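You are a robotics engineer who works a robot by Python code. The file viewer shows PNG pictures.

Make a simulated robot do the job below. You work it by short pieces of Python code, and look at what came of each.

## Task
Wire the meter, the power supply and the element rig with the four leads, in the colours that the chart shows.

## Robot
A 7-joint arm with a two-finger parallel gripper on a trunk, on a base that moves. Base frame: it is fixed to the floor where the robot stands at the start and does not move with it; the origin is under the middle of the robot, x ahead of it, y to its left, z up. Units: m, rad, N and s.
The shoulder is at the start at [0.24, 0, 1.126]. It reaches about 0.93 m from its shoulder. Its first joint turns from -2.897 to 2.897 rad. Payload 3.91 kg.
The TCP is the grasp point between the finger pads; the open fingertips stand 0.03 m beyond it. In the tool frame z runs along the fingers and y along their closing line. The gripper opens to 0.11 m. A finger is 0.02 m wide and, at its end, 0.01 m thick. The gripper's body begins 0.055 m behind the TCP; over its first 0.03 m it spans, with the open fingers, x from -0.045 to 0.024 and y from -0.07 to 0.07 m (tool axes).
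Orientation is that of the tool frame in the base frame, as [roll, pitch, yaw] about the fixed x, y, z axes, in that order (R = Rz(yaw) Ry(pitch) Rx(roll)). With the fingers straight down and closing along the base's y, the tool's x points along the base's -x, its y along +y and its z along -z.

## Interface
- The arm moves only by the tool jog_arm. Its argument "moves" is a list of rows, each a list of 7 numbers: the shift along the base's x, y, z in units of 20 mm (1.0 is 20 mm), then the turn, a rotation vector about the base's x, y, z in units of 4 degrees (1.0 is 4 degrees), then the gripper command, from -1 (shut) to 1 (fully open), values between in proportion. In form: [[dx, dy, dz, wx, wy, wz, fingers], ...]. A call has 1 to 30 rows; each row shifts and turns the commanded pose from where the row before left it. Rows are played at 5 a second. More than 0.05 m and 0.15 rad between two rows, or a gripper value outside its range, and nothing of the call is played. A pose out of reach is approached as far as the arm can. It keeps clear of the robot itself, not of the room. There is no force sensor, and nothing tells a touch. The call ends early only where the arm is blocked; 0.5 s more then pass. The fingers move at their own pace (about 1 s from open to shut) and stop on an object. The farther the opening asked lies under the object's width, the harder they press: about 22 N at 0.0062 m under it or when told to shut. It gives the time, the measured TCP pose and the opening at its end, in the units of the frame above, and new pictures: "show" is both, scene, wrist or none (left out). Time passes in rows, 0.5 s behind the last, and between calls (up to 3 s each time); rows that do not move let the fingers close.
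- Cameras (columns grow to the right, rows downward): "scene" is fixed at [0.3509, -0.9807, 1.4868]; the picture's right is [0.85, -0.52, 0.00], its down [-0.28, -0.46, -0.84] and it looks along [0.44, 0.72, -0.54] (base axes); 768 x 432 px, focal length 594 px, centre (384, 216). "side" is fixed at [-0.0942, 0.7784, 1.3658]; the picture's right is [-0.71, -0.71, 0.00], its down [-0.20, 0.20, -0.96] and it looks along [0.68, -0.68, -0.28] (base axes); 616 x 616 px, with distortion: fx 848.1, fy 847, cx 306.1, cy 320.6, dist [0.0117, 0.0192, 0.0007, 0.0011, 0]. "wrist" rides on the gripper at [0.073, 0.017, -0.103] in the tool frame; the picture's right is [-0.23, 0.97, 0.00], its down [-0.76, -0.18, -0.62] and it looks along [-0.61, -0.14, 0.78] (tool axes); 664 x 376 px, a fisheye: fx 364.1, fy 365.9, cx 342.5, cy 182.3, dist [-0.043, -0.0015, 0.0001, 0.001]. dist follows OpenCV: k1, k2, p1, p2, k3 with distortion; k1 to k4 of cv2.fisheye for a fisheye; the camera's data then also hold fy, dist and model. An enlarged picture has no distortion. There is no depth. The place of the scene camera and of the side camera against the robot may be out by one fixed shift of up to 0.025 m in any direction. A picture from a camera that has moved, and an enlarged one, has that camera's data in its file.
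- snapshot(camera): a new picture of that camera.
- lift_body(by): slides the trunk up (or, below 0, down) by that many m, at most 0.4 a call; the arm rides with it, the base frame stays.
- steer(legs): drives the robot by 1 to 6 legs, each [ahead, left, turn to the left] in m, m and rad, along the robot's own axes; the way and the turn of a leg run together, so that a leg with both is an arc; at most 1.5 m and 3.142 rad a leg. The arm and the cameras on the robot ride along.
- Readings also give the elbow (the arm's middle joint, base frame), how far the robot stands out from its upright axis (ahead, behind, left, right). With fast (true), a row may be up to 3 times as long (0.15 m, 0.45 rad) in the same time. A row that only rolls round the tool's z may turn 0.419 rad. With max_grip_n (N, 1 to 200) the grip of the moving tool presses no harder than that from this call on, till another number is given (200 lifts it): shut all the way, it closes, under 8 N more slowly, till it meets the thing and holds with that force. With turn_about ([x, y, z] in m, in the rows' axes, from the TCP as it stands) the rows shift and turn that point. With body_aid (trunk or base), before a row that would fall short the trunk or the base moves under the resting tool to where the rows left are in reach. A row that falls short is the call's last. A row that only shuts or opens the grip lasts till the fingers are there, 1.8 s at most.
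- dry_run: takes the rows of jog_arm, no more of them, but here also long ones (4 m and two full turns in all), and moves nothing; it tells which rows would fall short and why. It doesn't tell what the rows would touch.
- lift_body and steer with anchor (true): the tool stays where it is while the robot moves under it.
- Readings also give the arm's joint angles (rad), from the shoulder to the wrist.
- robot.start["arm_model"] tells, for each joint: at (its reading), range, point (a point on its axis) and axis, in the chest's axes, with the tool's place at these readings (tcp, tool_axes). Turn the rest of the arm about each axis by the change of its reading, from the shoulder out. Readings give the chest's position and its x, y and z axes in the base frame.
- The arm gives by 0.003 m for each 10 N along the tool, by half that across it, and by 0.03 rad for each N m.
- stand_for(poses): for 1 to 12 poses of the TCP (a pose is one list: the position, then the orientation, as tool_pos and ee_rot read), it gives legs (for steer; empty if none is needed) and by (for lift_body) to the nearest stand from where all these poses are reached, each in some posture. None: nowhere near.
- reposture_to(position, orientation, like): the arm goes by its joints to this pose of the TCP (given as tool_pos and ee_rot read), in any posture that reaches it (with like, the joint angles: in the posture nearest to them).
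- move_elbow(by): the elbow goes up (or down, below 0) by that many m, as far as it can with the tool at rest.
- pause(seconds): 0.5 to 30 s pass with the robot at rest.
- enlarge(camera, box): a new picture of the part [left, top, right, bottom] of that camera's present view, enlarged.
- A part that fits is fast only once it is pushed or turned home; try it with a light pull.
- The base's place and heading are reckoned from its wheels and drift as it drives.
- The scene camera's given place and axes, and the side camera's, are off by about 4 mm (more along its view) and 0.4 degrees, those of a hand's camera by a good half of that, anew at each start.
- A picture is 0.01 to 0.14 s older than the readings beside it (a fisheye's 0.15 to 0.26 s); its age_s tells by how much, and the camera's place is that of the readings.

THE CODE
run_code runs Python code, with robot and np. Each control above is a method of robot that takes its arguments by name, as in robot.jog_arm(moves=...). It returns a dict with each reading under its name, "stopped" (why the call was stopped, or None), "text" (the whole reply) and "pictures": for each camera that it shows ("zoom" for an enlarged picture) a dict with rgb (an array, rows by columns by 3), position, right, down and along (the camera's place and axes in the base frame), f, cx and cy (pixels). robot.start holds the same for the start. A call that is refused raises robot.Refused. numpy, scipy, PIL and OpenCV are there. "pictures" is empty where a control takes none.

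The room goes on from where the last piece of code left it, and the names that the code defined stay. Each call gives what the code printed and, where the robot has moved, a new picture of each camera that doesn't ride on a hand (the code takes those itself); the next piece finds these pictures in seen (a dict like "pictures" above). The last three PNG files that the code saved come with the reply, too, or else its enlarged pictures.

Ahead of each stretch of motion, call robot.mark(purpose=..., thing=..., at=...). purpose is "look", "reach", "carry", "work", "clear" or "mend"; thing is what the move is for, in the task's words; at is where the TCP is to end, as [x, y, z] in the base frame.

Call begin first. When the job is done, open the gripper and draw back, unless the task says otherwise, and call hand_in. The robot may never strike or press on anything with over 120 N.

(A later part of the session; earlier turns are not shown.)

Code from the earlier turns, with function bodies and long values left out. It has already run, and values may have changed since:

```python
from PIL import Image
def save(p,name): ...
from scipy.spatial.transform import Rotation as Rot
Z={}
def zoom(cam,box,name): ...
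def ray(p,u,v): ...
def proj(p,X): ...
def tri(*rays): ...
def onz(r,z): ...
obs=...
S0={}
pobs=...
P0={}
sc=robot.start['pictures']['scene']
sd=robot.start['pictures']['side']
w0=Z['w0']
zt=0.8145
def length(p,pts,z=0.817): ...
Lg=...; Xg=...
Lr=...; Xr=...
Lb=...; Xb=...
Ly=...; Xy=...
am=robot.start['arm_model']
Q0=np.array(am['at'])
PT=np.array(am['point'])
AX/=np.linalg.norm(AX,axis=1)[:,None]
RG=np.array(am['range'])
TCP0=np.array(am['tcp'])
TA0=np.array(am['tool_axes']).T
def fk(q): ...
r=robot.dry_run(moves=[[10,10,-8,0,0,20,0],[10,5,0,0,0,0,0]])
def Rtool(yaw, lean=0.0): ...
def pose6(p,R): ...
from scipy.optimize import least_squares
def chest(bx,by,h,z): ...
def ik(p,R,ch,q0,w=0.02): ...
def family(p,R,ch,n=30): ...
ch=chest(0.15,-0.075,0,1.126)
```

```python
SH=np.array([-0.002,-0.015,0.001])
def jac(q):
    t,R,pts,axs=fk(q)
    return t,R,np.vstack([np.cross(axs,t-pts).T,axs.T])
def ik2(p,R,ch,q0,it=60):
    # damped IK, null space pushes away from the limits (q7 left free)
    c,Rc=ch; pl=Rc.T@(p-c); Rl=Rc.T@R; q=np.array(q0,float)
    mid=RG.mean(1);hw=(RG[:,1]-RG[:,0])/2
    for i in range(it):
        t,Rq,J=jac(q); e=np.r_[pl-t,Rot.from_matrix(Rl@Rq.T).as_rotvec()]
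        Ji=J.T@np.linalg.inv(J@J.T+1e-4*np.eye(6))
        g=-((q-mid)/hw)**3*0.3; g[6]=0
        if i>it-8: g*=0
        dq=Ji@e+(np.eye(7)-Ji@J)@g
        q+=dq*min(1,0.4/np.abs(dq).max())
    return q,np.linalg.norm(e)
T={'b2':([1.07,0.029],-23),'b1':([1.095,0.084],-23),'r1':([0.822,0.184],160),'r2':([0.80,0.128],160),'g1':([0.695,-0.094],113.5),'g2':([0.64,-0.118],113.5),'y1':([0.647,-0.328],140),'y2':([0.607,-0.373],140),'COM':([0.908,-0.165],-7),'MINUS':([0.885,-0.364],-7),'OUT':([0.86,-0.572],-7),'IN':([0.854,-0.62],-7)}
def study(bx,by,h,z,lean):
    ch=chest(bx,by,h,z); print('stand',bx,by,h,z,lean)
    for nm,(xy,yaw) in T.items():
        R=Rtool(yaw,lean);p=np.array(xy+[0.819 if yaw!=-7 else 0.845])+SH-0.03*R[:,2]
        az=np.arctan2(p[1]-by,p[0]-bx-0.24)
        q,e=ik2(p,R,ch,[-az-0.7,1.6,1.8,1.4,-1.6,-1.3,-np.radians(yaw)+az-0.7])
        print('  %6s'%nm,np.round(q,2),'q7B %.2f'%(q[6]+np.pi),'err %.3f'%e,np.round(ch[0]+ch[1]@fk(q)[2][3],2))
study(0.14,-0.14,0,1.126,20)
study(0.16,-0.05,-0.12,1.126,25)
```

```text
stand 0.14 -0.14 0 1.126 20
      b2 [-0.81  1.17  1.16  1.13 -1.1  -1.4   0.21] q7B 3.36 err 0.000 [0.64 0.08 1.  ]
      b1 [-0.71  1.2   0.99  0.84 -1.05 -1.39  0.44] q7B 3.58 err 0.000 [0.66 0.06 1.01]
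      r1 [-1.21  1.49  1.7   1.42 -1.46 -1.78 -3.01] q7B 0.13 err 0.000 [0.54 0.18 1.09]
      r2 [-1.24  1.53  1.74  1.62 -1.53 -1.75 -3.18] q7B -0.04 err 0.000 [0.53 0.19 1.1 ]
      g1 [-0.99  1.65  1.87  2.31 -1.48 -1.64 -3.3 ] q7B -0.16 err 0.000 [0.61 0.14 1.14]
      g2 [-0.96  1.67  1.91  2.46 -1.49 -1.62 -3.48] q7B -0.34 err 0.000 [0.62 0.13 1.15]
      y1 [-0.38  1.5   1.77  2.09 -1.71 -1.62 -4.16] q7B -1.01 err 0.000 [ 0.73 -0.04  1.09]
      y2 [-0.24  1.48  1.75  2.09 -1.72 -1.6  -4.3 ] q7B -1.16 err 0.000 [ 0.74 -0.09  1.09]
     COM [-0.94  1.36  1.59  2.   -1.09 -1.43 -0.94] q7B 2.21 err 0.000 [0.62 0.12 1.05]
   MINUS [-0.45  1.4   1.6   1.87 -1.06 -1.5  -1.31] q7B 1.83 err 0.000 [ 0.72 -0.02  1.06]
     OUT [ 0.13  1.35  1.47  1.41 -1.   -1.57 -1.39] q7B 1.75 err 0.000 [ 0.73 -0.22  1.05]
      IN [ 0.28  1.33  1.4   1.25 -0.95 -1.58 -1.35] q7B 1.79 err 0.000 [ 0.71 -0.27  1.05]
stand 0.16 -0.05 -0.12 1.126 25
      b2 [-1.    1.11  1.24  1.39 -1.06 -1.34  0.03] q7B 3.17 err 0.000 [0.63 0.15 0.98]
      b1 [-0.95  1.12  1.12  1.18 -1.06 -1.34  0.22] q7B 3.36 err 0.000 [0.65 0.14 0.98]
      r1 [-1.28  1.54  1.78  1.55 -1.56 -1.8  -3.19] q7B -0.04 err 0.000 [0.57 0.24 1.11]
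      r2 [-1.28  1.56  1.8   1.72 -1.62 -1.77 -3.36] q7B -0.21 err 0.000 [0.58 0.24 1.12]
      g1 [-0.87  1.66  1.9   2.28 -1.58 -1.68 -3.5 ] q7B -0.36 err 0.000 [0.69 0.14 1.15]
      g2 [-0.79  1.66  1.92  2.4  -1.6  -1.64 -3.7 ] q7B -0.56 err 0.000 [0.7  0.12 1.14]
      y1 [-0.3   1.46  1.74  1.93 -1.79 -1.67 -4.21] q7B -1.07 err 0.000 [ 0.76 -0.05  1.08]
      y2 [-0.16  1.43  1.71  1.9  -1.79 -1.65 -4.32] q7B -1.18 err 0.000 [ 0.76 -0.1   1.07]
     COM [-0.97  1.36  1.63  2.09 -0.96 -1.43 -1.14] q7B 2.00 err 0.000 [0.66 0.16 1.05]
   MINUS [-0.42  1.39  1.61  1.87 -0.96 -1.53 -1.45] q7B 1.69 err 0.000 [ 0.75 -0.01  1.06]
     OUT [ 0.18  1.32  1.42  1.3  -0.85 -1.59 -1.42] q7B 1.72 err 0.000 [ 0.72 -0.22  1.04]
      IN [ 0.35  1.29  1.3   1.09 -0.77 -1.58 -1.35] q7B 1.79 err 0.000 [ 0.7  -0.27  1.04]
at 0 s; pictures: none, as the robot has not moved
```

```python
def Rof(rpy): return Rot.from_euler('xyz',rpy).as_matrix()
cur=robot.start
def dry(seq,off,p0=None,R0=None):
    # seq: list of (pos,yaw,lean), yaw unwrapped
    p=np.array(cur['tool_pos']) if p0 is None else p0; R=Rof(cur['ee_rot']) if R0 is None else R0
    rows=[]
    for pos,yaw,lean in seq:
        R2=Rtool(yaw,lean);p2=np.array(pos)-off-0.03*R2[:,2]
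        rv=Rot.from_matrix(R2@R.T).as_rotvec()
        rows.append(list(map(float,np.r_[(p2-p)/0.02,np.degrees(rv)/4,0]))); p,R=p2,R2
    return robot.dry_run(moves=rows)['text']
def W(nm,dz=0,back=0):
    xy,yaw=T[nm]; return np.array(xy+[0.819 if yaw!=-7 else 0.845])+SH+[0,0,dz]-back*np.array([np.cos(np.radians(yaw)),np.sin(np.radians(yaw)),0])
for b in [(0.14,-0.10),(0.14,-0.14),(0.135,-0.18)]:
  for lean in (20,):
    off=np.array([b[0],b[1],0])
    s1=[([0.75,-0.3,1.05],-7,10),(W('b2',0.08),-23,lean),(W('b2'),-23,lean),(W('b2',0.1),-23,lean),(W('MINUS',0.05,0.03),-7,lean),(W('MINUS'),-7,lean),(W('MINUS',0.1),-7,lean)]
    print(b,lean,'b2',dry(s1,off))
    for y in (160,168,175):
        s2=[([0.75,-0.3,1.05],-7,10),(W('MINUS',0.1),-7,lean),([0.82,-0.1,0.95],80,lean),(W('r1',0.08),y,lean),(W('r1'),y,lean)]
        print('   r1',y,dry(s2,off))
    s3=[([0.75,-0.3,1.05],-7,10),(W('b1',0.08),-23,lean),(W('b1'),-23,lean),(W('b1',0.12),-23,lean),(W('OUT',0.08,0.03),-7,lean),(W('OUT'),-7,lean),(W('IN'),-7,lean)]
    print('   b1',dry(s3,off))
```

```text
(0.14, -0.1) 20 b2 every row is in reach
   r1 160 every row is in reach
   r1 168 every row is in reach
   r1 175 would fall short: row 4, 5 (row 4: joint 2, 7 at its end (1 is at the shoulder); short by 0.046 m and 0.279 rad; another posture of the arm reaches the last pose; with body_aid the robot looks for a place from which the rows are in reach)
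   b1 every row is in reach
(0.14, -0.14) 20 b2 every row is in reach
   r1 160 every row is in reach
   r1 168 every row is in reach
   r1 175 every row is in reach
   b1 every row is in reach
(0.135, -0.18) 20 b2 every row is in reach
   r1 160 every row is in reach
   r1 168 every row is in reach
   r1 175 every row is in reach
   b1 every row is in reach
at 0 s; pictures: scene, side
```

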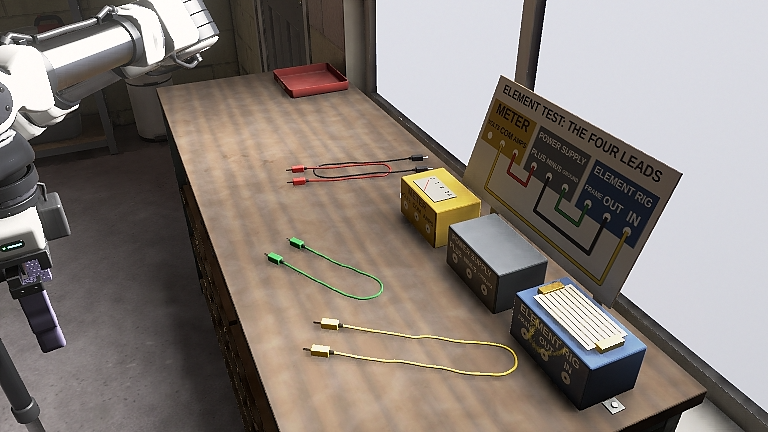

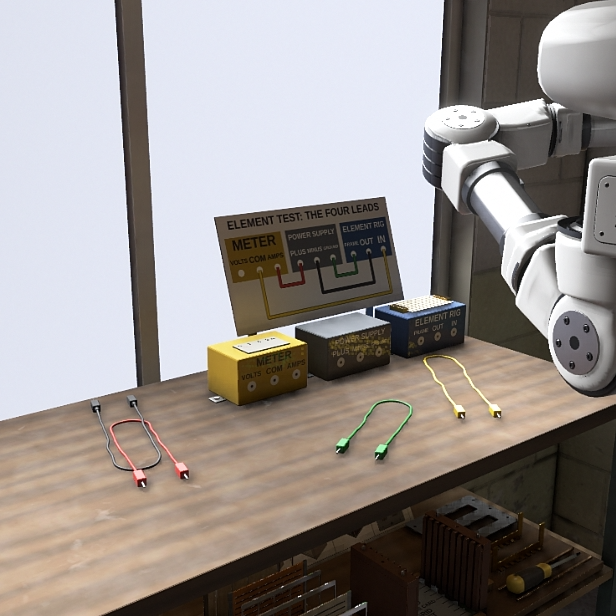

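```python
robot.mark(purpose='reach',thing='black lead, upper plug',at=[1.058,0.018,0.848])
cur=robot.steer(legs=[[0.148,-0.102,-0.117]])
print(cur['text'])
```

```text
time: 1.8
tool_pos: [0.3807, -0.5511, 1.1027]
ee_rot: [-3.141, 0.0, 3.03]
grip_width: 0.1101
joint angles: [0.358, 1.97, 1.328, 1.979, -2.033, -1.62, -2.398]
elbow: [0.6503, -0.315, 1.2756]
trunk travel left (down, up): [-0.641, 0.041]
robot x, y, heading: [0.1352, -0.1057, -0.112]
stands out: [0.612, 0.34, 0.34, 0.484]
chest position: [0.276, -0.123, 1.1258]
chest axes: [[0.9938, -0.1113, -0.0003], [0.1113, 0.9938, 0.0003], [0.0003, -0.0003, 1.0]]
at 2 s; pictures: scene, side
```

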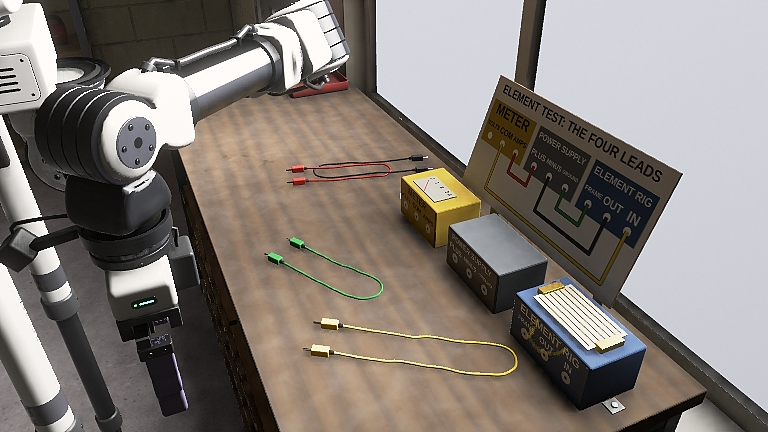

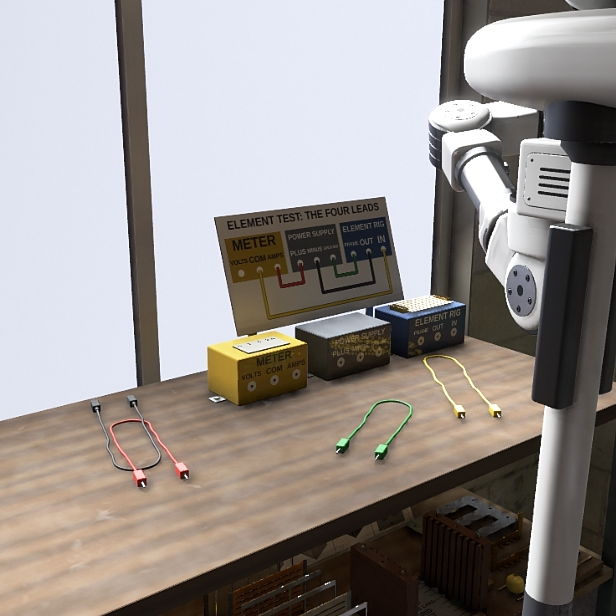

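```python
from scipy.interpolate import BSpline
LEAN=20.
class St: pass
st=St(); st.p=np.array(cur['tool_pos']); st.R=Rof(cur['ee_rot']); st.g=0.11
def tip(p,R): return p+0.03*R[:,2]
st.w=np.r_[tip(st.p,st.R),np.degrees(np.arctan2(-st.R[1,0],-st.R[0,0])),0.,0.11]  # fingertip xyz, pin yaw, lean, opening
def wp(pos,yaw,g,lean=None): return np.r_[pos,yaw,LEAN if lean is None else lean,g]
def w2pose(w):
    R=Rtool(w[3],w[4]); return w[:3]-0.03*R[:,2],R
def plan(wps,v=0.04,om=0.135,a0=0.3,aend=0.15,acc=0.25):
    # B-spline with the waypoints as control points, eased at both ends
    C=np.array([st.w]+list(wps)); k=min(2,len(C)-1); n=len(C)
    t=np.r_[np.zeros(k),np.linspace(0,1,n-k+1),np.ones(k)]
    D=BSpline(t,C,k)(np.linspace(0,1,600))
    Ps=np.array([w2pose(w)[0] for w in D])
    ds=np.maximum(np.linalg.norm(np.diff(Ps,axis=0),axis=1)/v,np.radians(np.hypot(np.diff(D[:,3]),np.diff(D[:,4])))/om)+1e-9
    s=np.r_[0,np.cumsum(ds)]; L=s[-1]
    N=1
    while True:
        steps=np.array([min(1,a0+acc*i,aend+acc*(N-1-i)) for i in range(N)])
        if steps.sum()>=L: break
        N+=1
    ss=np.cumsum(steps)/steps.sum()*L
    return [np.array([np.interp(x,s,D[:,j]) for j in range(6)]) for x in ss]
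def torows(ws):
    p,R=st.p,st.R; rows=[]
    for w in ws:
        p2,R2=w2pose(w); rv=Rot.from_matrix(R2@R.T).as_rotvec()
        rows.append(list(map(float,np.r_[(p2-p)/0.02,np.degrees(rv)/4,np.clip(w[5]/0.055-1,-1,1)]))); p,R=p2,R2
    return rows
LOG=[]
def play(ws,show='wrist',**kw):
    global cur
    for i in range(0,len(ws),30):
        part=ws[i:i+30]
        cur=robot.jog_arm(moves=torows(part),show=show if i+30>=len(ws) else 'none',**kw)
        st.w=np.array(part[-1]); st.p,st.R=w2pose(st.w)
        LOG.append((st.w.copy(),{k:v for k,v in cur.items() if k!='pictures'}))
        if cur['stopped']: print('STOPPED',cur['stopped'],cur['text']); break
    report(); return cur
def report():
    Rm=Rof(cur['ee_rot']); pm=np.array(cur['tool_pos'])
    print('t',cur['time'],'tip',tip(pm,Rm),'err mm',np.round((pm-st.p)*1e3,1),'rot err deg',np.round(np.degrees(Rot.from_matrix(Rm@st.R.T).as_rotvec()),2),'grip',cur['grip_width'],'q',cur['joint angles'],'elbow',cur['elbow'],'chest',cur['chest position'])
def dirv(yaw): return np.array([np.cos(np.radians(yaw)),np.sin(np.radians(yaw)),0])
b2c=(P0['b2_tip']*0.47+P0['b2_boot']*0.53)+SH
print(b2c)
ws=plan([wp([0.72,-0.33,1.03],-10,0.08,10),wp([0.9,0.0,0.97],-20,0.05),wp([b2c[0]-0.012,b2c[1]+0.005,0.862],-23,0.04)],v=0.046)
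print(len(ws)); print(np.array(ws)[::3])
d=robot.dry_run(moves=torows(ws)); print(d['text'])
if d['text'].startswith('every'):
    play(ws); Z['w1']=cur['pictures']['wrist']; save(Z['w1'],'w1.png')
```

```text
[1.0699 0.0134 0.8233]
24
[[  0.3921  -0.5437   1.0713  -6.5158   0.3359   0.109 ]
 [  0.4801  -0.4838   1.0597  -7.5474   2.9851   0.101 ]
 [  0.5886  -0.4025   1.0442  -9.1042   6.4183   0.0907]
 [  0.6905  -0.3135   1.0274 -11.0467   9.9193   0.0802]
 [  0.7796  -0.2128   1.0087 -13.6147  13.487    0.0695]
 [  0.8516  -0.1012   0.9836 -17.045   16.9081   0.0588]
 [  0.9451  -0.0183   0.9344 -20.3554  19.2393   0.0486]
 [  1.0375   0.0154   0.8758 -22.5989  19.9786   0.0413]]
every row is in reach
t 7.0 tip [1.0573 0.0173 0.8609] err mm [-0.6 -1.2 -1.1] rot err deg [0.1  0.15 0.17] grip 0.0399 q [-0.979, 1.363, 1.386, 1.173, -1.349, -1.311, 0.127] elbow [0.6274, 0.1117, 1.0591] chest [0.2756, -0.1233, 1.1285]
at 7 s; pictures: scene, side, w1.png
```

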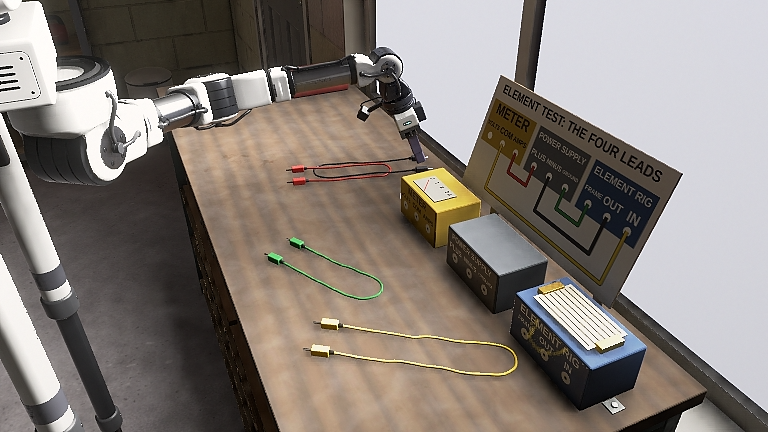

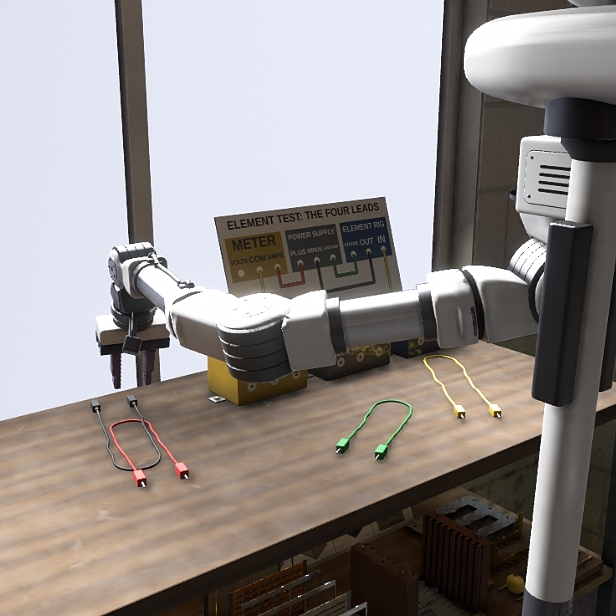

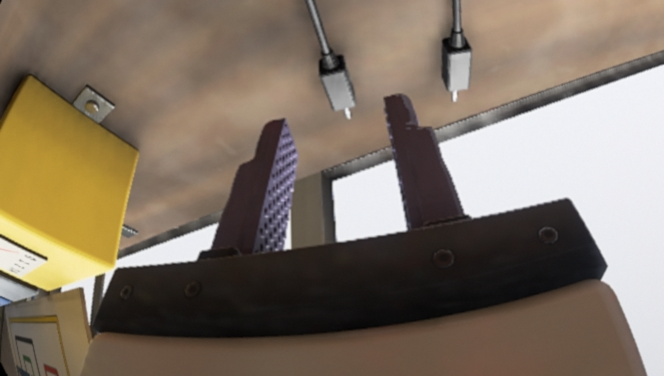

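```python
TOOL={}
def zat(cam,X,half,name):
    base={'scene':sc,'side':sd}.get(cam)
    if base is None: base=robot.snapshot(camera='wrist')['pictures']['wrist']
    u,v=proj(base,X)[0]; H,Wd=base['rgb'].shape[:2]
    hx=half*(Wd/H if cam=='scene' else 1)
    box=[int(round(max(0,u-hx))),int(round(max(0,v-half))),int(round(min(Wd,u+hx))),int(round(min(H,v+half)))]
    p=zoom(cam,box,name); TOOL[name]=(np.array(cur['tool_pos']),Rof(cur['ee_rot']),cur['grip_width']); return p
Xc=np.array([1.07,0.04,0.845])
zat('scene',Xc,30,'c1'); zat('side',Xc,40,'s1')
zoom('wrist',[255,20,485,160],'w1z'); TOOL['w1z']=TOOL['c1']
print({a:b for a,b in Z['w1z'].items() if a!='rgb'}); print(TOOL['c1'])
```

```text
{'position': array([0.9593, 0.0783, 0.9612]), 'right': array([0.5737, 0.8153, 0.0781]), 'down': array([ 0.3954, -0.3593,  0.8453]), 'along': array([ 0.7173, -0.4541, -0.5285]), 'f': 922.0, 'cx': 245.7, 'cy': 597.1, 'age_s': 0.2}
(array([1.0479, 0.0212, 0.8891]), array([[-0.867 ,  0.3879,  0.3128],
       [ 0.3651,  0.9217, -0.1311],
       [-0.3391,  0.0006, -0.9407]]), 0.0399)
at 7 s; pictures: c1.png, s1.png, w1z.png
```

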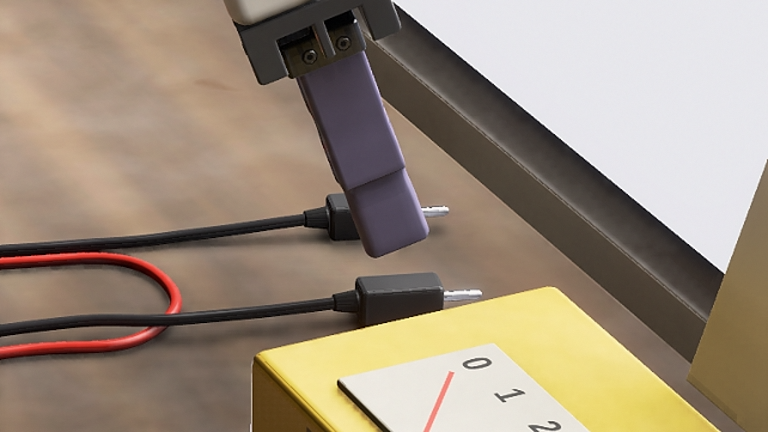

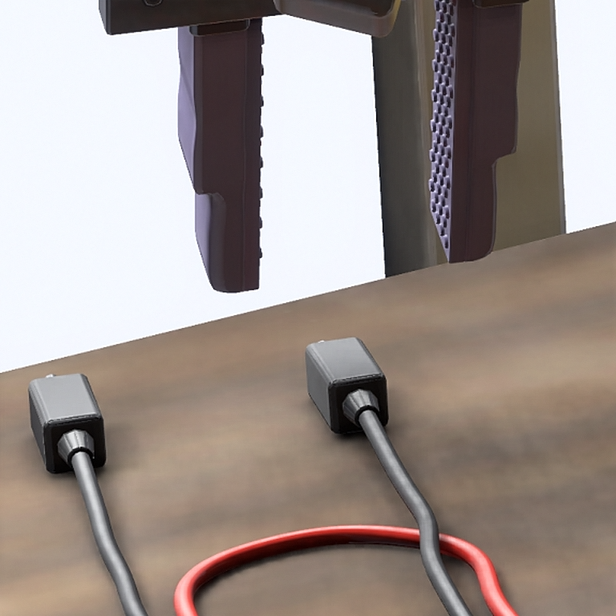

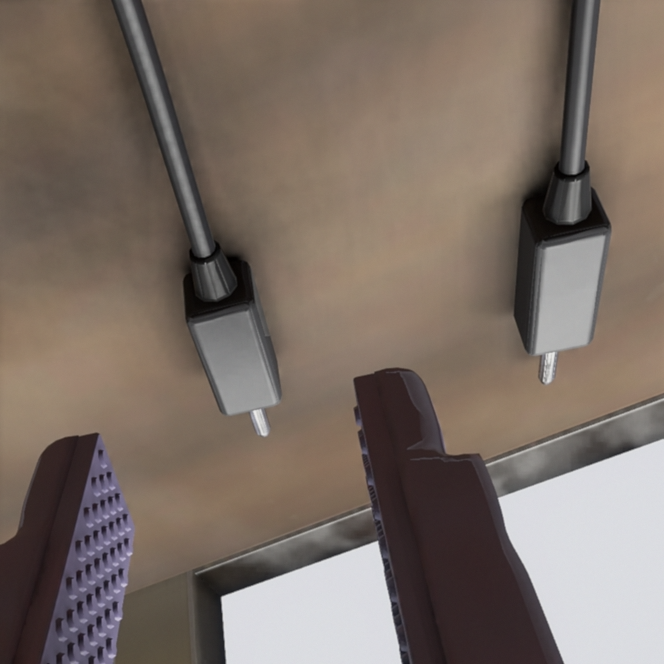

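```python
def camof(name):
    p=Z[name]
    if np.linalg.norm(np.array(p['position'])-sc['position'])<1e-3: return 'scene'
    if np.linalg.norm(np.array(p['position'])-sd['position'])<1e-3: return 'side'
    return 'wrist'
OB=[]   # (picture, point name, u, v, sigma px)
for k,(a,u,v,b,u2,v2) in obs.items():
    s=1.0 if k.isupper() else 3.0
    OB+= [(a,k,u,v,s),(b,k,u2,v2,s)]
for k,(a,u,v,b,u2,v2) in pobs.items():
    if k.endswith('tip') or k.endswith('boot'):
        s=2.0 if (k.endswith('tip') and k[0]!='b') or k in('b1_boot','b2_boot') else 5.0
        OB+= [(a,k,u,v,s),(b,k,u2,v2,1.5)]
OB+=[('w1z','b2_tip',263,435,2),('w1z','b2_boot',204,252,2),('c1','b2_tip',481,294,1.5),('c1','b2_boot',334,302,1.5),('s1','b2_boot',367,413,1.5),
     ('w1z','b1_tip',547,382,2),('w1z','b1_boot',573,169,2),('c1','b1_tip',449,210,1.5),('c1','b1_boot',305,218,1.5),('s1','b1_boot',81,456,1.5)]
# finger corners: (picture, sx, sy, extra thickness, u, v, sigma)
FO=[('w1z',1,-1,0,98,433,1.5),('w1z',1,1,0,354,378,1.5),('w1z',-1,-1,0,134,526,2.5),('s1',1,1,0,259,289,1.5),('s1',1,-1,0,448,262,1.5),
    ('c1',1,-1,0.008,371,260,3),('c1',-1,-1,0.008,431,237,3)]
CAL=np.zeros(24); PTS={**{k:v+SH for k,v in S0.items()},**{k:v+SH for k,v in P0.items()}}
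CEN=np.array([0.85,-0.2,0.85])
def fixcam(name,c=None):
    c=CAL if c is None else c
    p={k:v for k,v in Z[name].items() if k!='rgb'}; cam=camof(name)
    A=np.array([p['right'],p['down'],p['along']]).T; o=np.array(p['position'],float)
    if cam=='wrist':
        Rt=TOOL[name][1]; o=o+Rt@c[12:15]; A=Rot.from_rotvec(Rt@c[15:18]).as_matrix()@A
    else:
        i=0 if cam=='scene' else 6
        o=o+c[i:i+3]; A=Rot.from_rotvec(c[i+3:i+6]).as_matrix()@A
        Ry=Rot.from_euler('z',c[21]).as_matrix(); b=np.array([0.1,-0.1,0]); o=Ry@(o-b)+b+c[18:21]; A=Ry@A
    p['position']=o;p['right'],p['down'],p['along']=A.T
    return p
def pin(p,X):
    d=X-p['position']; z=d@p['along']; return np.array([p['cx']+p['f']*(d@p['right'])/z,p['cy']+p['f']*(d@p['down'])/z])
SOCK=['VOLTS','COM','AMPS','PLUS','MINUS','GROUND','FRAME','OUT','IN']
EXTRA=[]
def BA(verbose=True):
    global CAL
    names=sorted({o[1] for o in OB}); ix={n:i for i,n in enumerate(names)}
    pics=sorted({o[0] for o in OB}|{o[0] for o in FO})
    flat=[n for n in names if n.endswith('_tip') or n.endswith('_boot')]
    def f(x,split=False):
        c=x[:24]; P=x[24:].reshape(-1,3); cams={n:fixcam(n,c) for n in pics}; r=[]
        for n,k,u,v,s in OB: r+=list((pin(cams[n],P[ix[k]])-[u,v])/s)
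        for n,sx,sy,ex,u,v,s in FO:
            tp,tR,g=TOOL[n]; X=tp+tR@np.array([sx*0.01,sy*(g/2+c[22]+ex),0.03+c[23]])
            r+=list((pin(cams[n],X)-[u,v])/s)
        r+=list(c/np.array([.004]*3+[.005]*3+[.004]*3+[.005]*3+[.002]*3+[.003]*3+[.015]*3+[.008,.001,.0005]))
        zs=np.array([P[ix[k]][2] for k in SOCK]); r+=list((zs-zs.mean())/0.0002)
        zs=np.array([P[ix[k]][2] for k in flat]); r+=list((zs-zs.mean())/0.0005)
        for i in (0,1,3,4,6,7): r.append((np.linalg.norm(P[ix[SOCK[i]]]-P[ix[SOCK[i+1]]])-0.048)/0.0003)
        return np.array(r)
    x0=np.r_[CAL,np.array([PTS[n] for n in names]).ravel()]
    s=least_squares(f,x0,x_scale=0.001,loss='soft_l1',f_scale=2.0)
    CAL=s.x[:24]
    for n in names: PTS[n]=s.x[24+3*ix[n]:27+3*ix[n]]
    r=f(s.x)
    if verbose:
        print('cal',CAL.reshape(-1,3)*1e3)
        for i,o in enumerate(OB+FO):
            e=r[2*i:2*i+2]*o[-1]
            if np.linalg.norm(r[2*i:2*i+2])>1.5 or i>=len(OB): print('  res',o[:3],np.round(e,1))
BA()
for k in SOCK+['m_bl','r_br']: print(k,PTS[k])
for k in ['b2','b1','r1','r2','g1','g2','y1','y2']:
    a,b=PTS[k+'_tip'],PTS[k+'_boot']; d=a-b; print(k,a,b,'len %.4f yaw %.1f'%(np.linalg.norm(d),np.degrees(np.arctan2(d[1],d[0]))))
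```

```text
cal [[  0.1039  -0.4443  -1.3039]
 [  3.8463   1.246    0.373 ]
 [ -0.3392  -0.4238   1.6048]
 [  0.3369   3.7476  -1.2677]
 [  1.5762   0.2907   0.2566]
 [  0.1574   0.1536   0.0657]
 [ -3.3357 -13.3367   4.0663]
 [ -0.826    0.8409  -0.0124]]
  res ('s_y', 'y1_boot', 266) [5.  6.5]
  res ('s_y', 'y2_boot', 472) [4.3 6.3]
  res ('s_rb', 'r1_boot', 283) [1.9 8.1]
  res ('w1z', 1, -1) [ 0.1 -1. ]
  res ('w1z', 1, 1) [-0.4 -0.3]
  res ('w1z', -1, -1) [1.2 5.7]
  res ('s1', 1, 1) [-0.3 -0.5]
  res ('s1', 1, -1) [0.7 0.9]
  res ('c1', 1, -1) [ 0.9 -0.9]
  res ('c1', -1, -1) [-0.4 -1.2]
VOLTS [ 0.9219 -0.1329  0.8516]
COM [ 0.9158 -0.1805  0.8517]
AMPS [ 0.9101 -0.2282  0.8516]
PLUS [ 0.8975 -0.3313  0.8516]
MINUS [ 0.8916 -0.379   0.8517]
GROUND [ 0.8858 -0.4266  0.8517]
FRAME [ 0.872  -0.5394  0.8517]
OUT [ 0.8663 -0.5871  0.8517]
IN [ 0.8607 -0.6347  0.8516]
m_bl [ 0.9271 -0.1076  0.8207]
r_br [ 0.8578 -0.6693  0.8212]
b2 [1.0887 0.0045 0.8262] [1.0434 0.0232 0.8272] len 0.0490 yaw -22.5
b1 [1.1139 0.0591 0.8263] [1.0686 0.0794 0.8265] len 0.0496 yaw -24.1
r1 [0.7898 0.1799 0.8262] [0.8365 0.1627 0.8266] len 0.0498 yaw 159.8
r2 [0.768  0.1241 0.8264] [0.814  0.107  0.8265] len 0.0491 yaw 159.5
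g1 [ 0.6769 -0.082   0.8262] [ 0.6974 -0.1278  0.8266] len 0.0502 yaw 114.1
g2 [ 0.622  -0.1062  0.8263] [ 0.6426 -0.1524  0.8268] len 0.0506 yaw 114.0
y1 [ 0.6194 -0.3236  0.8263] [ 0.6572 -0.356   0.8265] len 0.0498 yaw 139.3
y2 [ 0.5801 -0.3686  0.8264] [ 0.6176 -0.4011  0.8265] len 0.0497 yaw 139.1
at 7 s; pictures: none, as the robot has not moved
```

```python
ZP=0.8264; ZT=ZP-0.007; DZG=-0.0022   # plug axis height, bench, fingertip centre against plug axis
def onp(name,u,v,z): return onz(ray(fixcam(name),u,v),z)
c=np.array([onp('w1z',u,v,ZP+0.0065) for u,v in [(189,320),(250,304),(222,416),(280,402)]]); print(c,c.mean(0))
d=c[2:].mean(0)-c[:2].mean(0); print(np.degrees(np.arctan2(d[1],d[0])),np.linalg.norm(d),np.linalg.norm(c[0]-c[1]))
def sync():
    st.p=np.array(cur['tool_pos']); st.R=Rof(cur['ee_rot']); st.w[:3]=tip(st.p,st.R)
def hold(g,n=1):
    w=st.w.copy(); w[5]=g; return [w]*n
def grasp(cxy,yaw,g=0.036):
    sync(); G=np.array([cxy[0],cxy[1],ZP+DZG])
    ws=plan([wp(G+[0,0,0.018],yaw,g),wp(G,yaw,g)],v=0.016,aend=0.25,acc=0.35,a0=0.5)
    w=ws[-1].copy(); w2=w.copy(); w2[5]=0
    return play(ws+[w,w2])
robot.mark(purpose='reach',thing='black lead, upper plug',at=list(map(float,w2pose(wp([1.0633,0.015,ZP+DZG],-23,0))[0])))
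grasp([1.0633,0.015],-22.9)
Xc=np.array([1.06,0.015,0.835])
zat('scene',Xc,24,'c2'); zat('side',Xc,30,'s2'); zat('wrist',tip(st.p,st.R),60,'w2z')
```

```text
[[1.0493 0.0149 0.8329]
 [1.0532 0.0253 0.8329]
 [1.0725 0.005  0.8329]
 [1.0766 0.0161 0.8329]] [1.0629 0.0154 0.8329]
-22.20700946132349 0.025185194626135044 0.011097962712091408
t 9.1 tip [1.0634 0.015  0.8245] err mm [0.2 0.  0.3] rot err deg [ 0.05  0.04 -0.27] grip 0.0122 q [-0.956, 1.311, 1.398, 1.126, -1.316, -1.267, 0.161] elbow [0.6314, 0.1037, 1.0426] chest [0.2757, -0.1233, 1.1285]
at 9 s; pictures: scene, side, c2.png, s2.png, w2z.png
```

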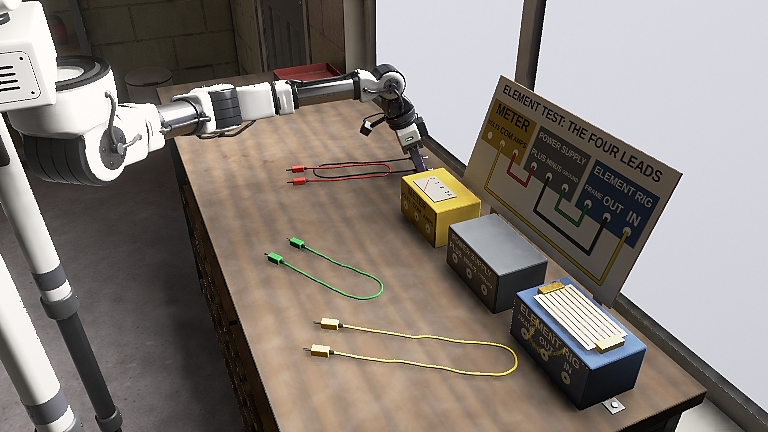

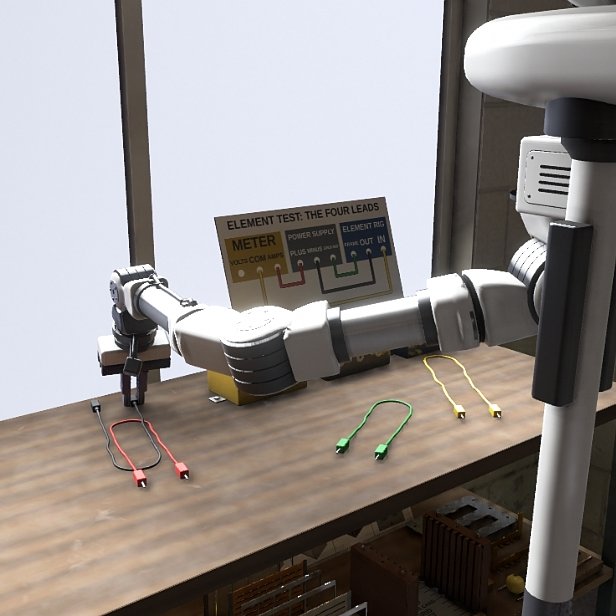

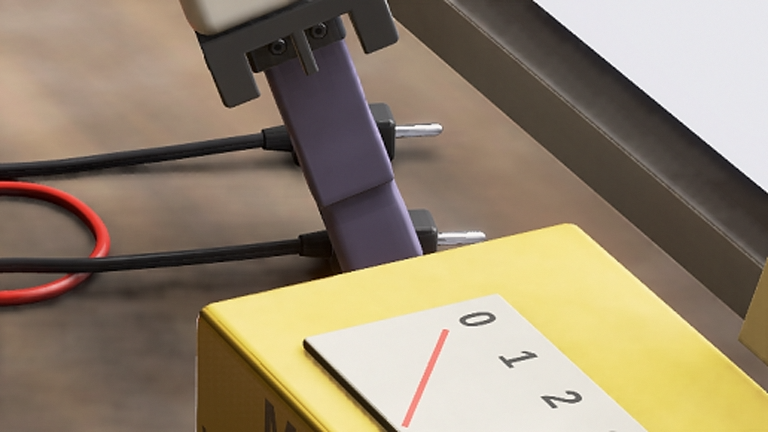

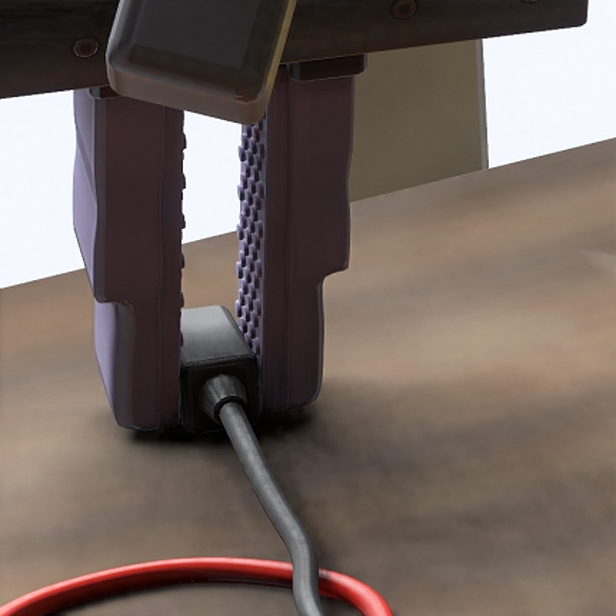

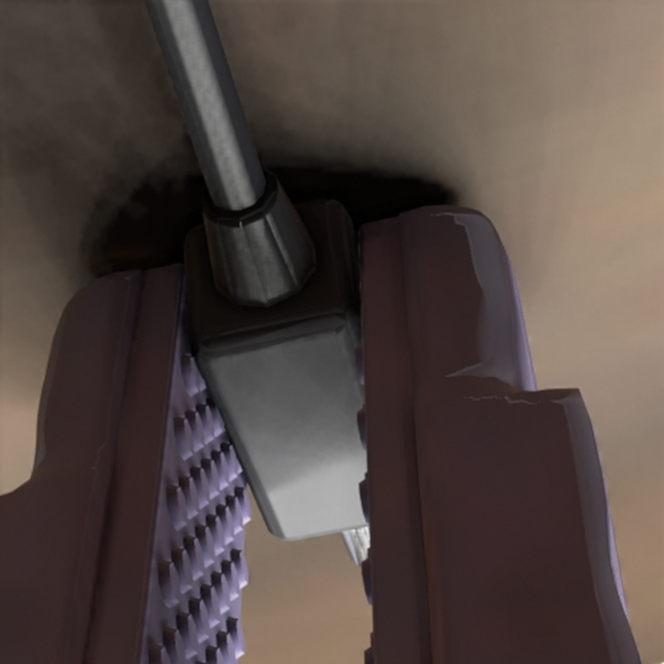

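```python
YS=-6.95; NH=dirv(YS); SHAT=dirv(YS+90); UP=np.array([0,0,1.])
def pre(s,gap=0.010): return PTS[s]-(0.028+gap)*NH+DZG*UP
sync(); G=st.w[:3].copy(); E=pre('MINUS')
ws=plan([wp(G+[-0.005,0.002,0.07],-23,0),wp([0.87,0.02,0.93],-15,0),wp([0.80,-0.22,0.90],YS,0),wp(E-0.025*NH+[0,0,0.008],YS,0),wp(E,YS,0)],v=0.036,aend=0.1,acc=0.2)
print(len(ws),np.array(ws)[::2,:4])
d=robot.dry_run(moves=torows(ws)); print(d['text'])
robot.mark(purpose='carry',thing='black lead to power supply MINUS',at=list(map(float,w2pose(ws[-1])[0])))
if d['text'].startswith('every'):
    play(ws)
    Xc=PTS['MINUS']-0.015*NH
    zat('scene',Xc,24,'c3'); zat('side',Xc,28,'s3'); zat('wrist',tip(st.p,st.R)+0.015*NH,60,'w3z')
```

```text
22 [[  1.0621   0.0153   0.8351 -22.8907]
 [  1.0442   0.0165   0.8732 -22.2901]
 [  0.9869   0.0181   0.9068 -19.9596]
 [  0.9182   0.0107   0.9194 -16.8686]
 [  0.8648  -0.0337   0.9214 -13.6474]
 [  0.8358  -0.0974   0.9153 -11.0615]
 [  0.819   -0.1654   0.9058  -8.9909]
 [  0.8105  -0.2346   0.8934  -7.4858]
 [  0.816   -0.3031   0.8766  -6.95  ]
 [  0.8325  -0.3548   0.8602  -6.95  ]
 [  0.8506  -0.3736   0.8506  -6.95  ]]
every row is in reach
t 14.0 tip [ 0.8535 -0.3733  0.8496] err mm [-0.4  1.   0.1] rot err deg [ 0.02 -0.11  0.17] grip 0.0122 q [-0.572, 1.318, 1.541, 1.944, -1.004, -1.606, -1.321] elbow [0.7012, -0.0114, 1.0387] chest [0.275, -0.1232, 1.1245]
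at 14 s; pictures: scene, side, c3.png, s3.png, w3z.png
```

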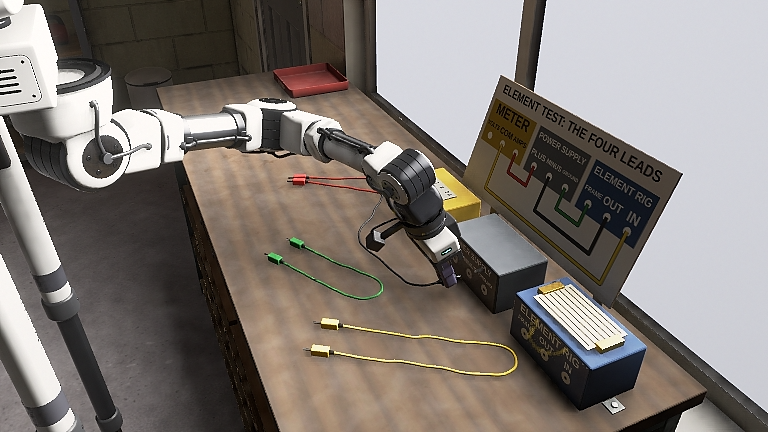

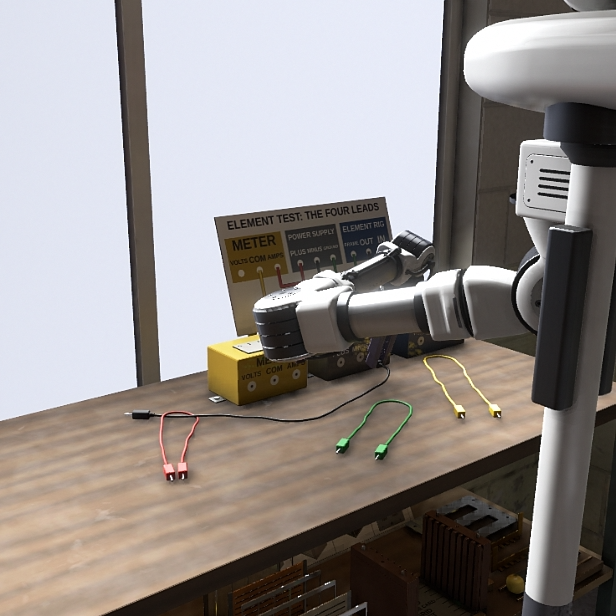

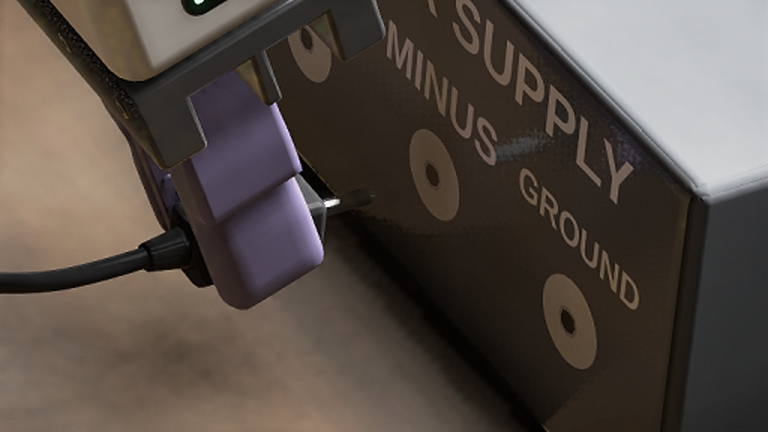

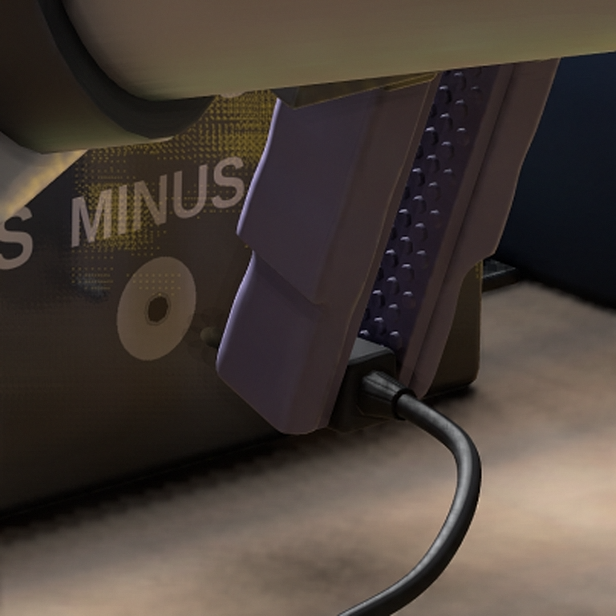

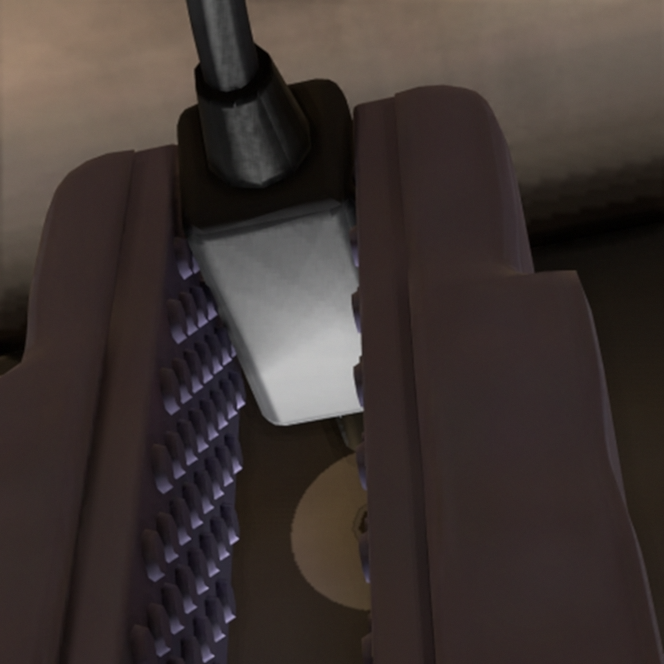

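```python
from PIL import ImageDraw
def crop(name,c,half,scale=6,gamma=0.55,marks=()):
    a=np.asarray(Z[name]['rgb']).astype(float)/255
    u,v=int(round(c[0])),int(round(c[1])); l,t=u-half,v-half
    im=Image.fromarray((255*np.clip(a,0,1)**gamma).astype('uint8')).crop((l,t,l+2*half,t+2*half)).resize((2*half*scale,)*2,Image.BICUBIC)
    dr=ImageDraw.Draw(im)
    for x in range((l//10+1)*10,l+2*half,10):
        X=(x-l+0.5)*scale; dr.line([X,0,X,6],fill=(255,255,0)); 
        if x%20==0: dr.text((X-8,7),str(x),fill=(255,255,0))
    for y in range((t//10+1)*10,t+2*half,10):
        Y=(y-t+0.5)*scale; dr.line([0,Y,6,Y],fill=(255,255,0)); 
        if y%20==0: dr.text((8,Y-5),str(y),fill=(255,255,0))
    for (x,y),col in marks:
        X,Y=(x-l+0.5)*scale,(y-t+0.5)*scale; dr.line([X-5,Y,X+5,Y],fill=col); dr.line([X,Y-5,X,Y+5],fill=col)
    return im
def sheet(ims,fn):
    Wd=sum(i.size[0] for i in ims); H=max(i.size[1] for i in ims); o=Image.new('RGB',(Wd,H)); x=0
    for i in ims: o.paste(i,(x,0)); x+=i.size[0]
    o.save(fn)
def model(name):
    tp,tR,g=TOOL[name]; d=tR@np.array([-np.cos(np.radians(LEAN)),0,np.sin(np.radians(LEAN))]); c=tip(tp,tR)-DZG*UP
    return c+0.028*d,c-0.022*d
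ims=[]
for n in ('c3','s3'):
    p=fixcam(n); a,b=model(n); m=[(pin(p,a),(255,0,0)),(pin(p,PTS['MINUS']),(0,255,0)),(pin(p,b),(0,255,255))]; print(n,[x[0] for x in m])
    ims.append(crop(n,(m[0][0]+m[1][0])/2,60,5,marks=m))
sheet(ims,'m.png')
```

```text
c3 [array([383.4108, 185.1207]), array([433.4679, 174.9607]), array([154.1048, 254.9551])]
s3 [array([194.5798, 324.3292]), array([158.1668, 308.3168]), array([396.9691, 402.547 ])]
at 14 s; pictures: m.png
```

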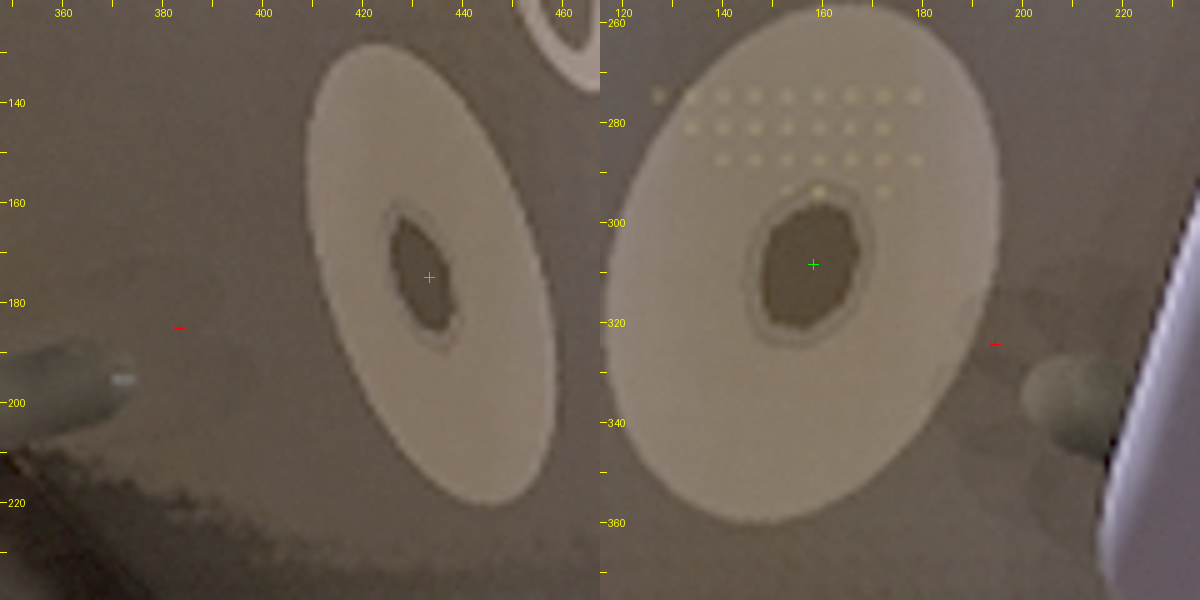

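```python
def tri2(a,ua,b,ub): return tri(ray(fixcam(a),*ua),ray(fixcam(b),*ub))
def nsz(v): return np.round(np.array([v@NH,v@SHAT,v[2]])*1e3,2)
So,e0=tri2('c3',(432,174.3),'s3',(157.3,308.5))
Pt,e1=tri2('c3',(365,197),'s3',(210,336))
Bo,e2=tri2('c3',(146,256),'s3',(401,403))
print(So,e0,e1,e2)
print('ball centre - socket',nsz(Pt-So),'boot-socket',nsz(Bo-So))
a,b=model('c3'); print('ball - model tip',nsz(Pt-a),'boot - model',nsz(Bo-b))
d=Pt-Bo; print('yaw',np.degrees(np.arctan2(d@SHAT,d@NH)),'pitch up',np.degrees(np.arctan2(d[2],d@NH)),np.linalg.norm(d))
# grasp-time views
print('c2 pred',[pin(fixcam('c2'),x) for x in model('c2')],'s2',[pin(fixcam('s2'),x) for x in model('s2')])
for n in ('w2z','w3z'):
    p=fixcam(n); tp,tR,g=TOOL[n]
    for lab,uv in ({'w2z':[('boot',(240,197)),('finger+',(359,225)),('finger-',(183,264)),('fl',(275,540)),('rl',(197,352))],'w3z':[('boot',(229,77)),('finger+',(354,104)),('finger-',(176,145)),('fl',(270,424)),('rl',(191,232))]}[n]):
        o,dd=ray(p,*uv); print(n,lab,tR.T@dd)
print('socket in wrist',pin(fixcam('w3z'),PTS['MINUS']))
```

```text
[ 0.8915 -0.3787  0.8517] [2.6581947208248914e-05, 2.6581947208496715e-05] [0.0002017645400759032, 0.0002017645400758107] [0.00018659152808926283, 0.00018659152808954941]
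ball centre - socket [-14.32   0.63  -1.06] boot-socket [-61.82   0.95   0.31]
ball - model tip [-3.98 -0.17 -1.23] boot - model [-1.49  0.3   0.23]
yaw -0.3879286684781805 pitch up -1.6482708029737927 0.04752843483094513
c2 pred [array([485.2936, 230.514 ]), array([299.1021, 243.6307])] s2 [array([162.9745, 308.0579]), array([220.7814, 412.0512])]
w2z boot [-0.4091 -0.1379  0.902 ]
w2z finger+ [-0.4354 -0.0819  0.8965]
w2z finger- [-0.4308 -0.1731  0.8857]
w2z fl [-0.5597 -0.1556  0.8139]
w2z rl [-0.4704 -0.1756  0.8648]
w3z boot [-0.4085 -0.1386  0.9022]
w3z finger+ [-0.4346 -0.0803  0.897 ]
w3z finger- [-0.4309 -0.1715  0.8859]
w3z fl [-0.5597 -0.1532  0.8144]
w3z rl [-0.4698 -0.1732  0.8656]
socket in wrist [381.0773 518.6751]
at 14 s; pictures: none, as the robot has not moved
```

```python
def insert(ds,dz,adv,dyaw=0,dlean=0,gap=0.012):
    w0=st.w.copy(); ws=[]
    def at(a,f=1):
        w=w0.copy(); w[:3]+=a*NH+f*(ds*SHAT+dz*UP); w[3]+=f*dyaw; w[4]+=f*dlean; return w
    ws=[at(0.002,0.7),at(min(0.005,gap-0.003))]
    a=min(0.005,gap-0.003); n=int(np.ceil((adv-a)/0.003))
    ws+=[at(x) for x in np.linspace(a,adv,n+1)[1:]]
    return play(ws)
def look(s,tag,wrist=False):
    Xc=PTS[s]-0.015*NH
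    zat('scene',Xc,24,'c'+tag); zat('side',Xc,28,'s'+tag)
    if wrist: zat('wrist',tip(st.p,st.R)+0.015*NH,60,'w'+tag)
def errn(): print('err n,s,z',nsz(np.array(cur['tool_pos'])-st.p))
errn()
robot.mark(purpose='work',thing='black plug into power supply MINUS',at=list(map(float,st.p+0.026*NH)))
insert(-0.00077,0.0005,0.0258,0.3,1.2); errn(); look('MINUS','4',True)
```

```text
err n,s,z [-0.54  0.96  0.13]
t 16.0 tip [ 0.8753 -0.3763  0.8514] err mm [-3.8  1.9  1.5] rot err deg [0.14 0.5  0.  ] grip 0.0122 q [-0.552, 1.328, 1.538, 1.876, -1.0, -1.578, -1.288] elbow [0.7037, -0.0184, 1.0437] chest [0.2751, -0.1235, 1.1261]
err n,s,z [-4.05  1.41  1.55]
at 16 s; pictures: scene, side, c4.png, s4.png, w4.png
```

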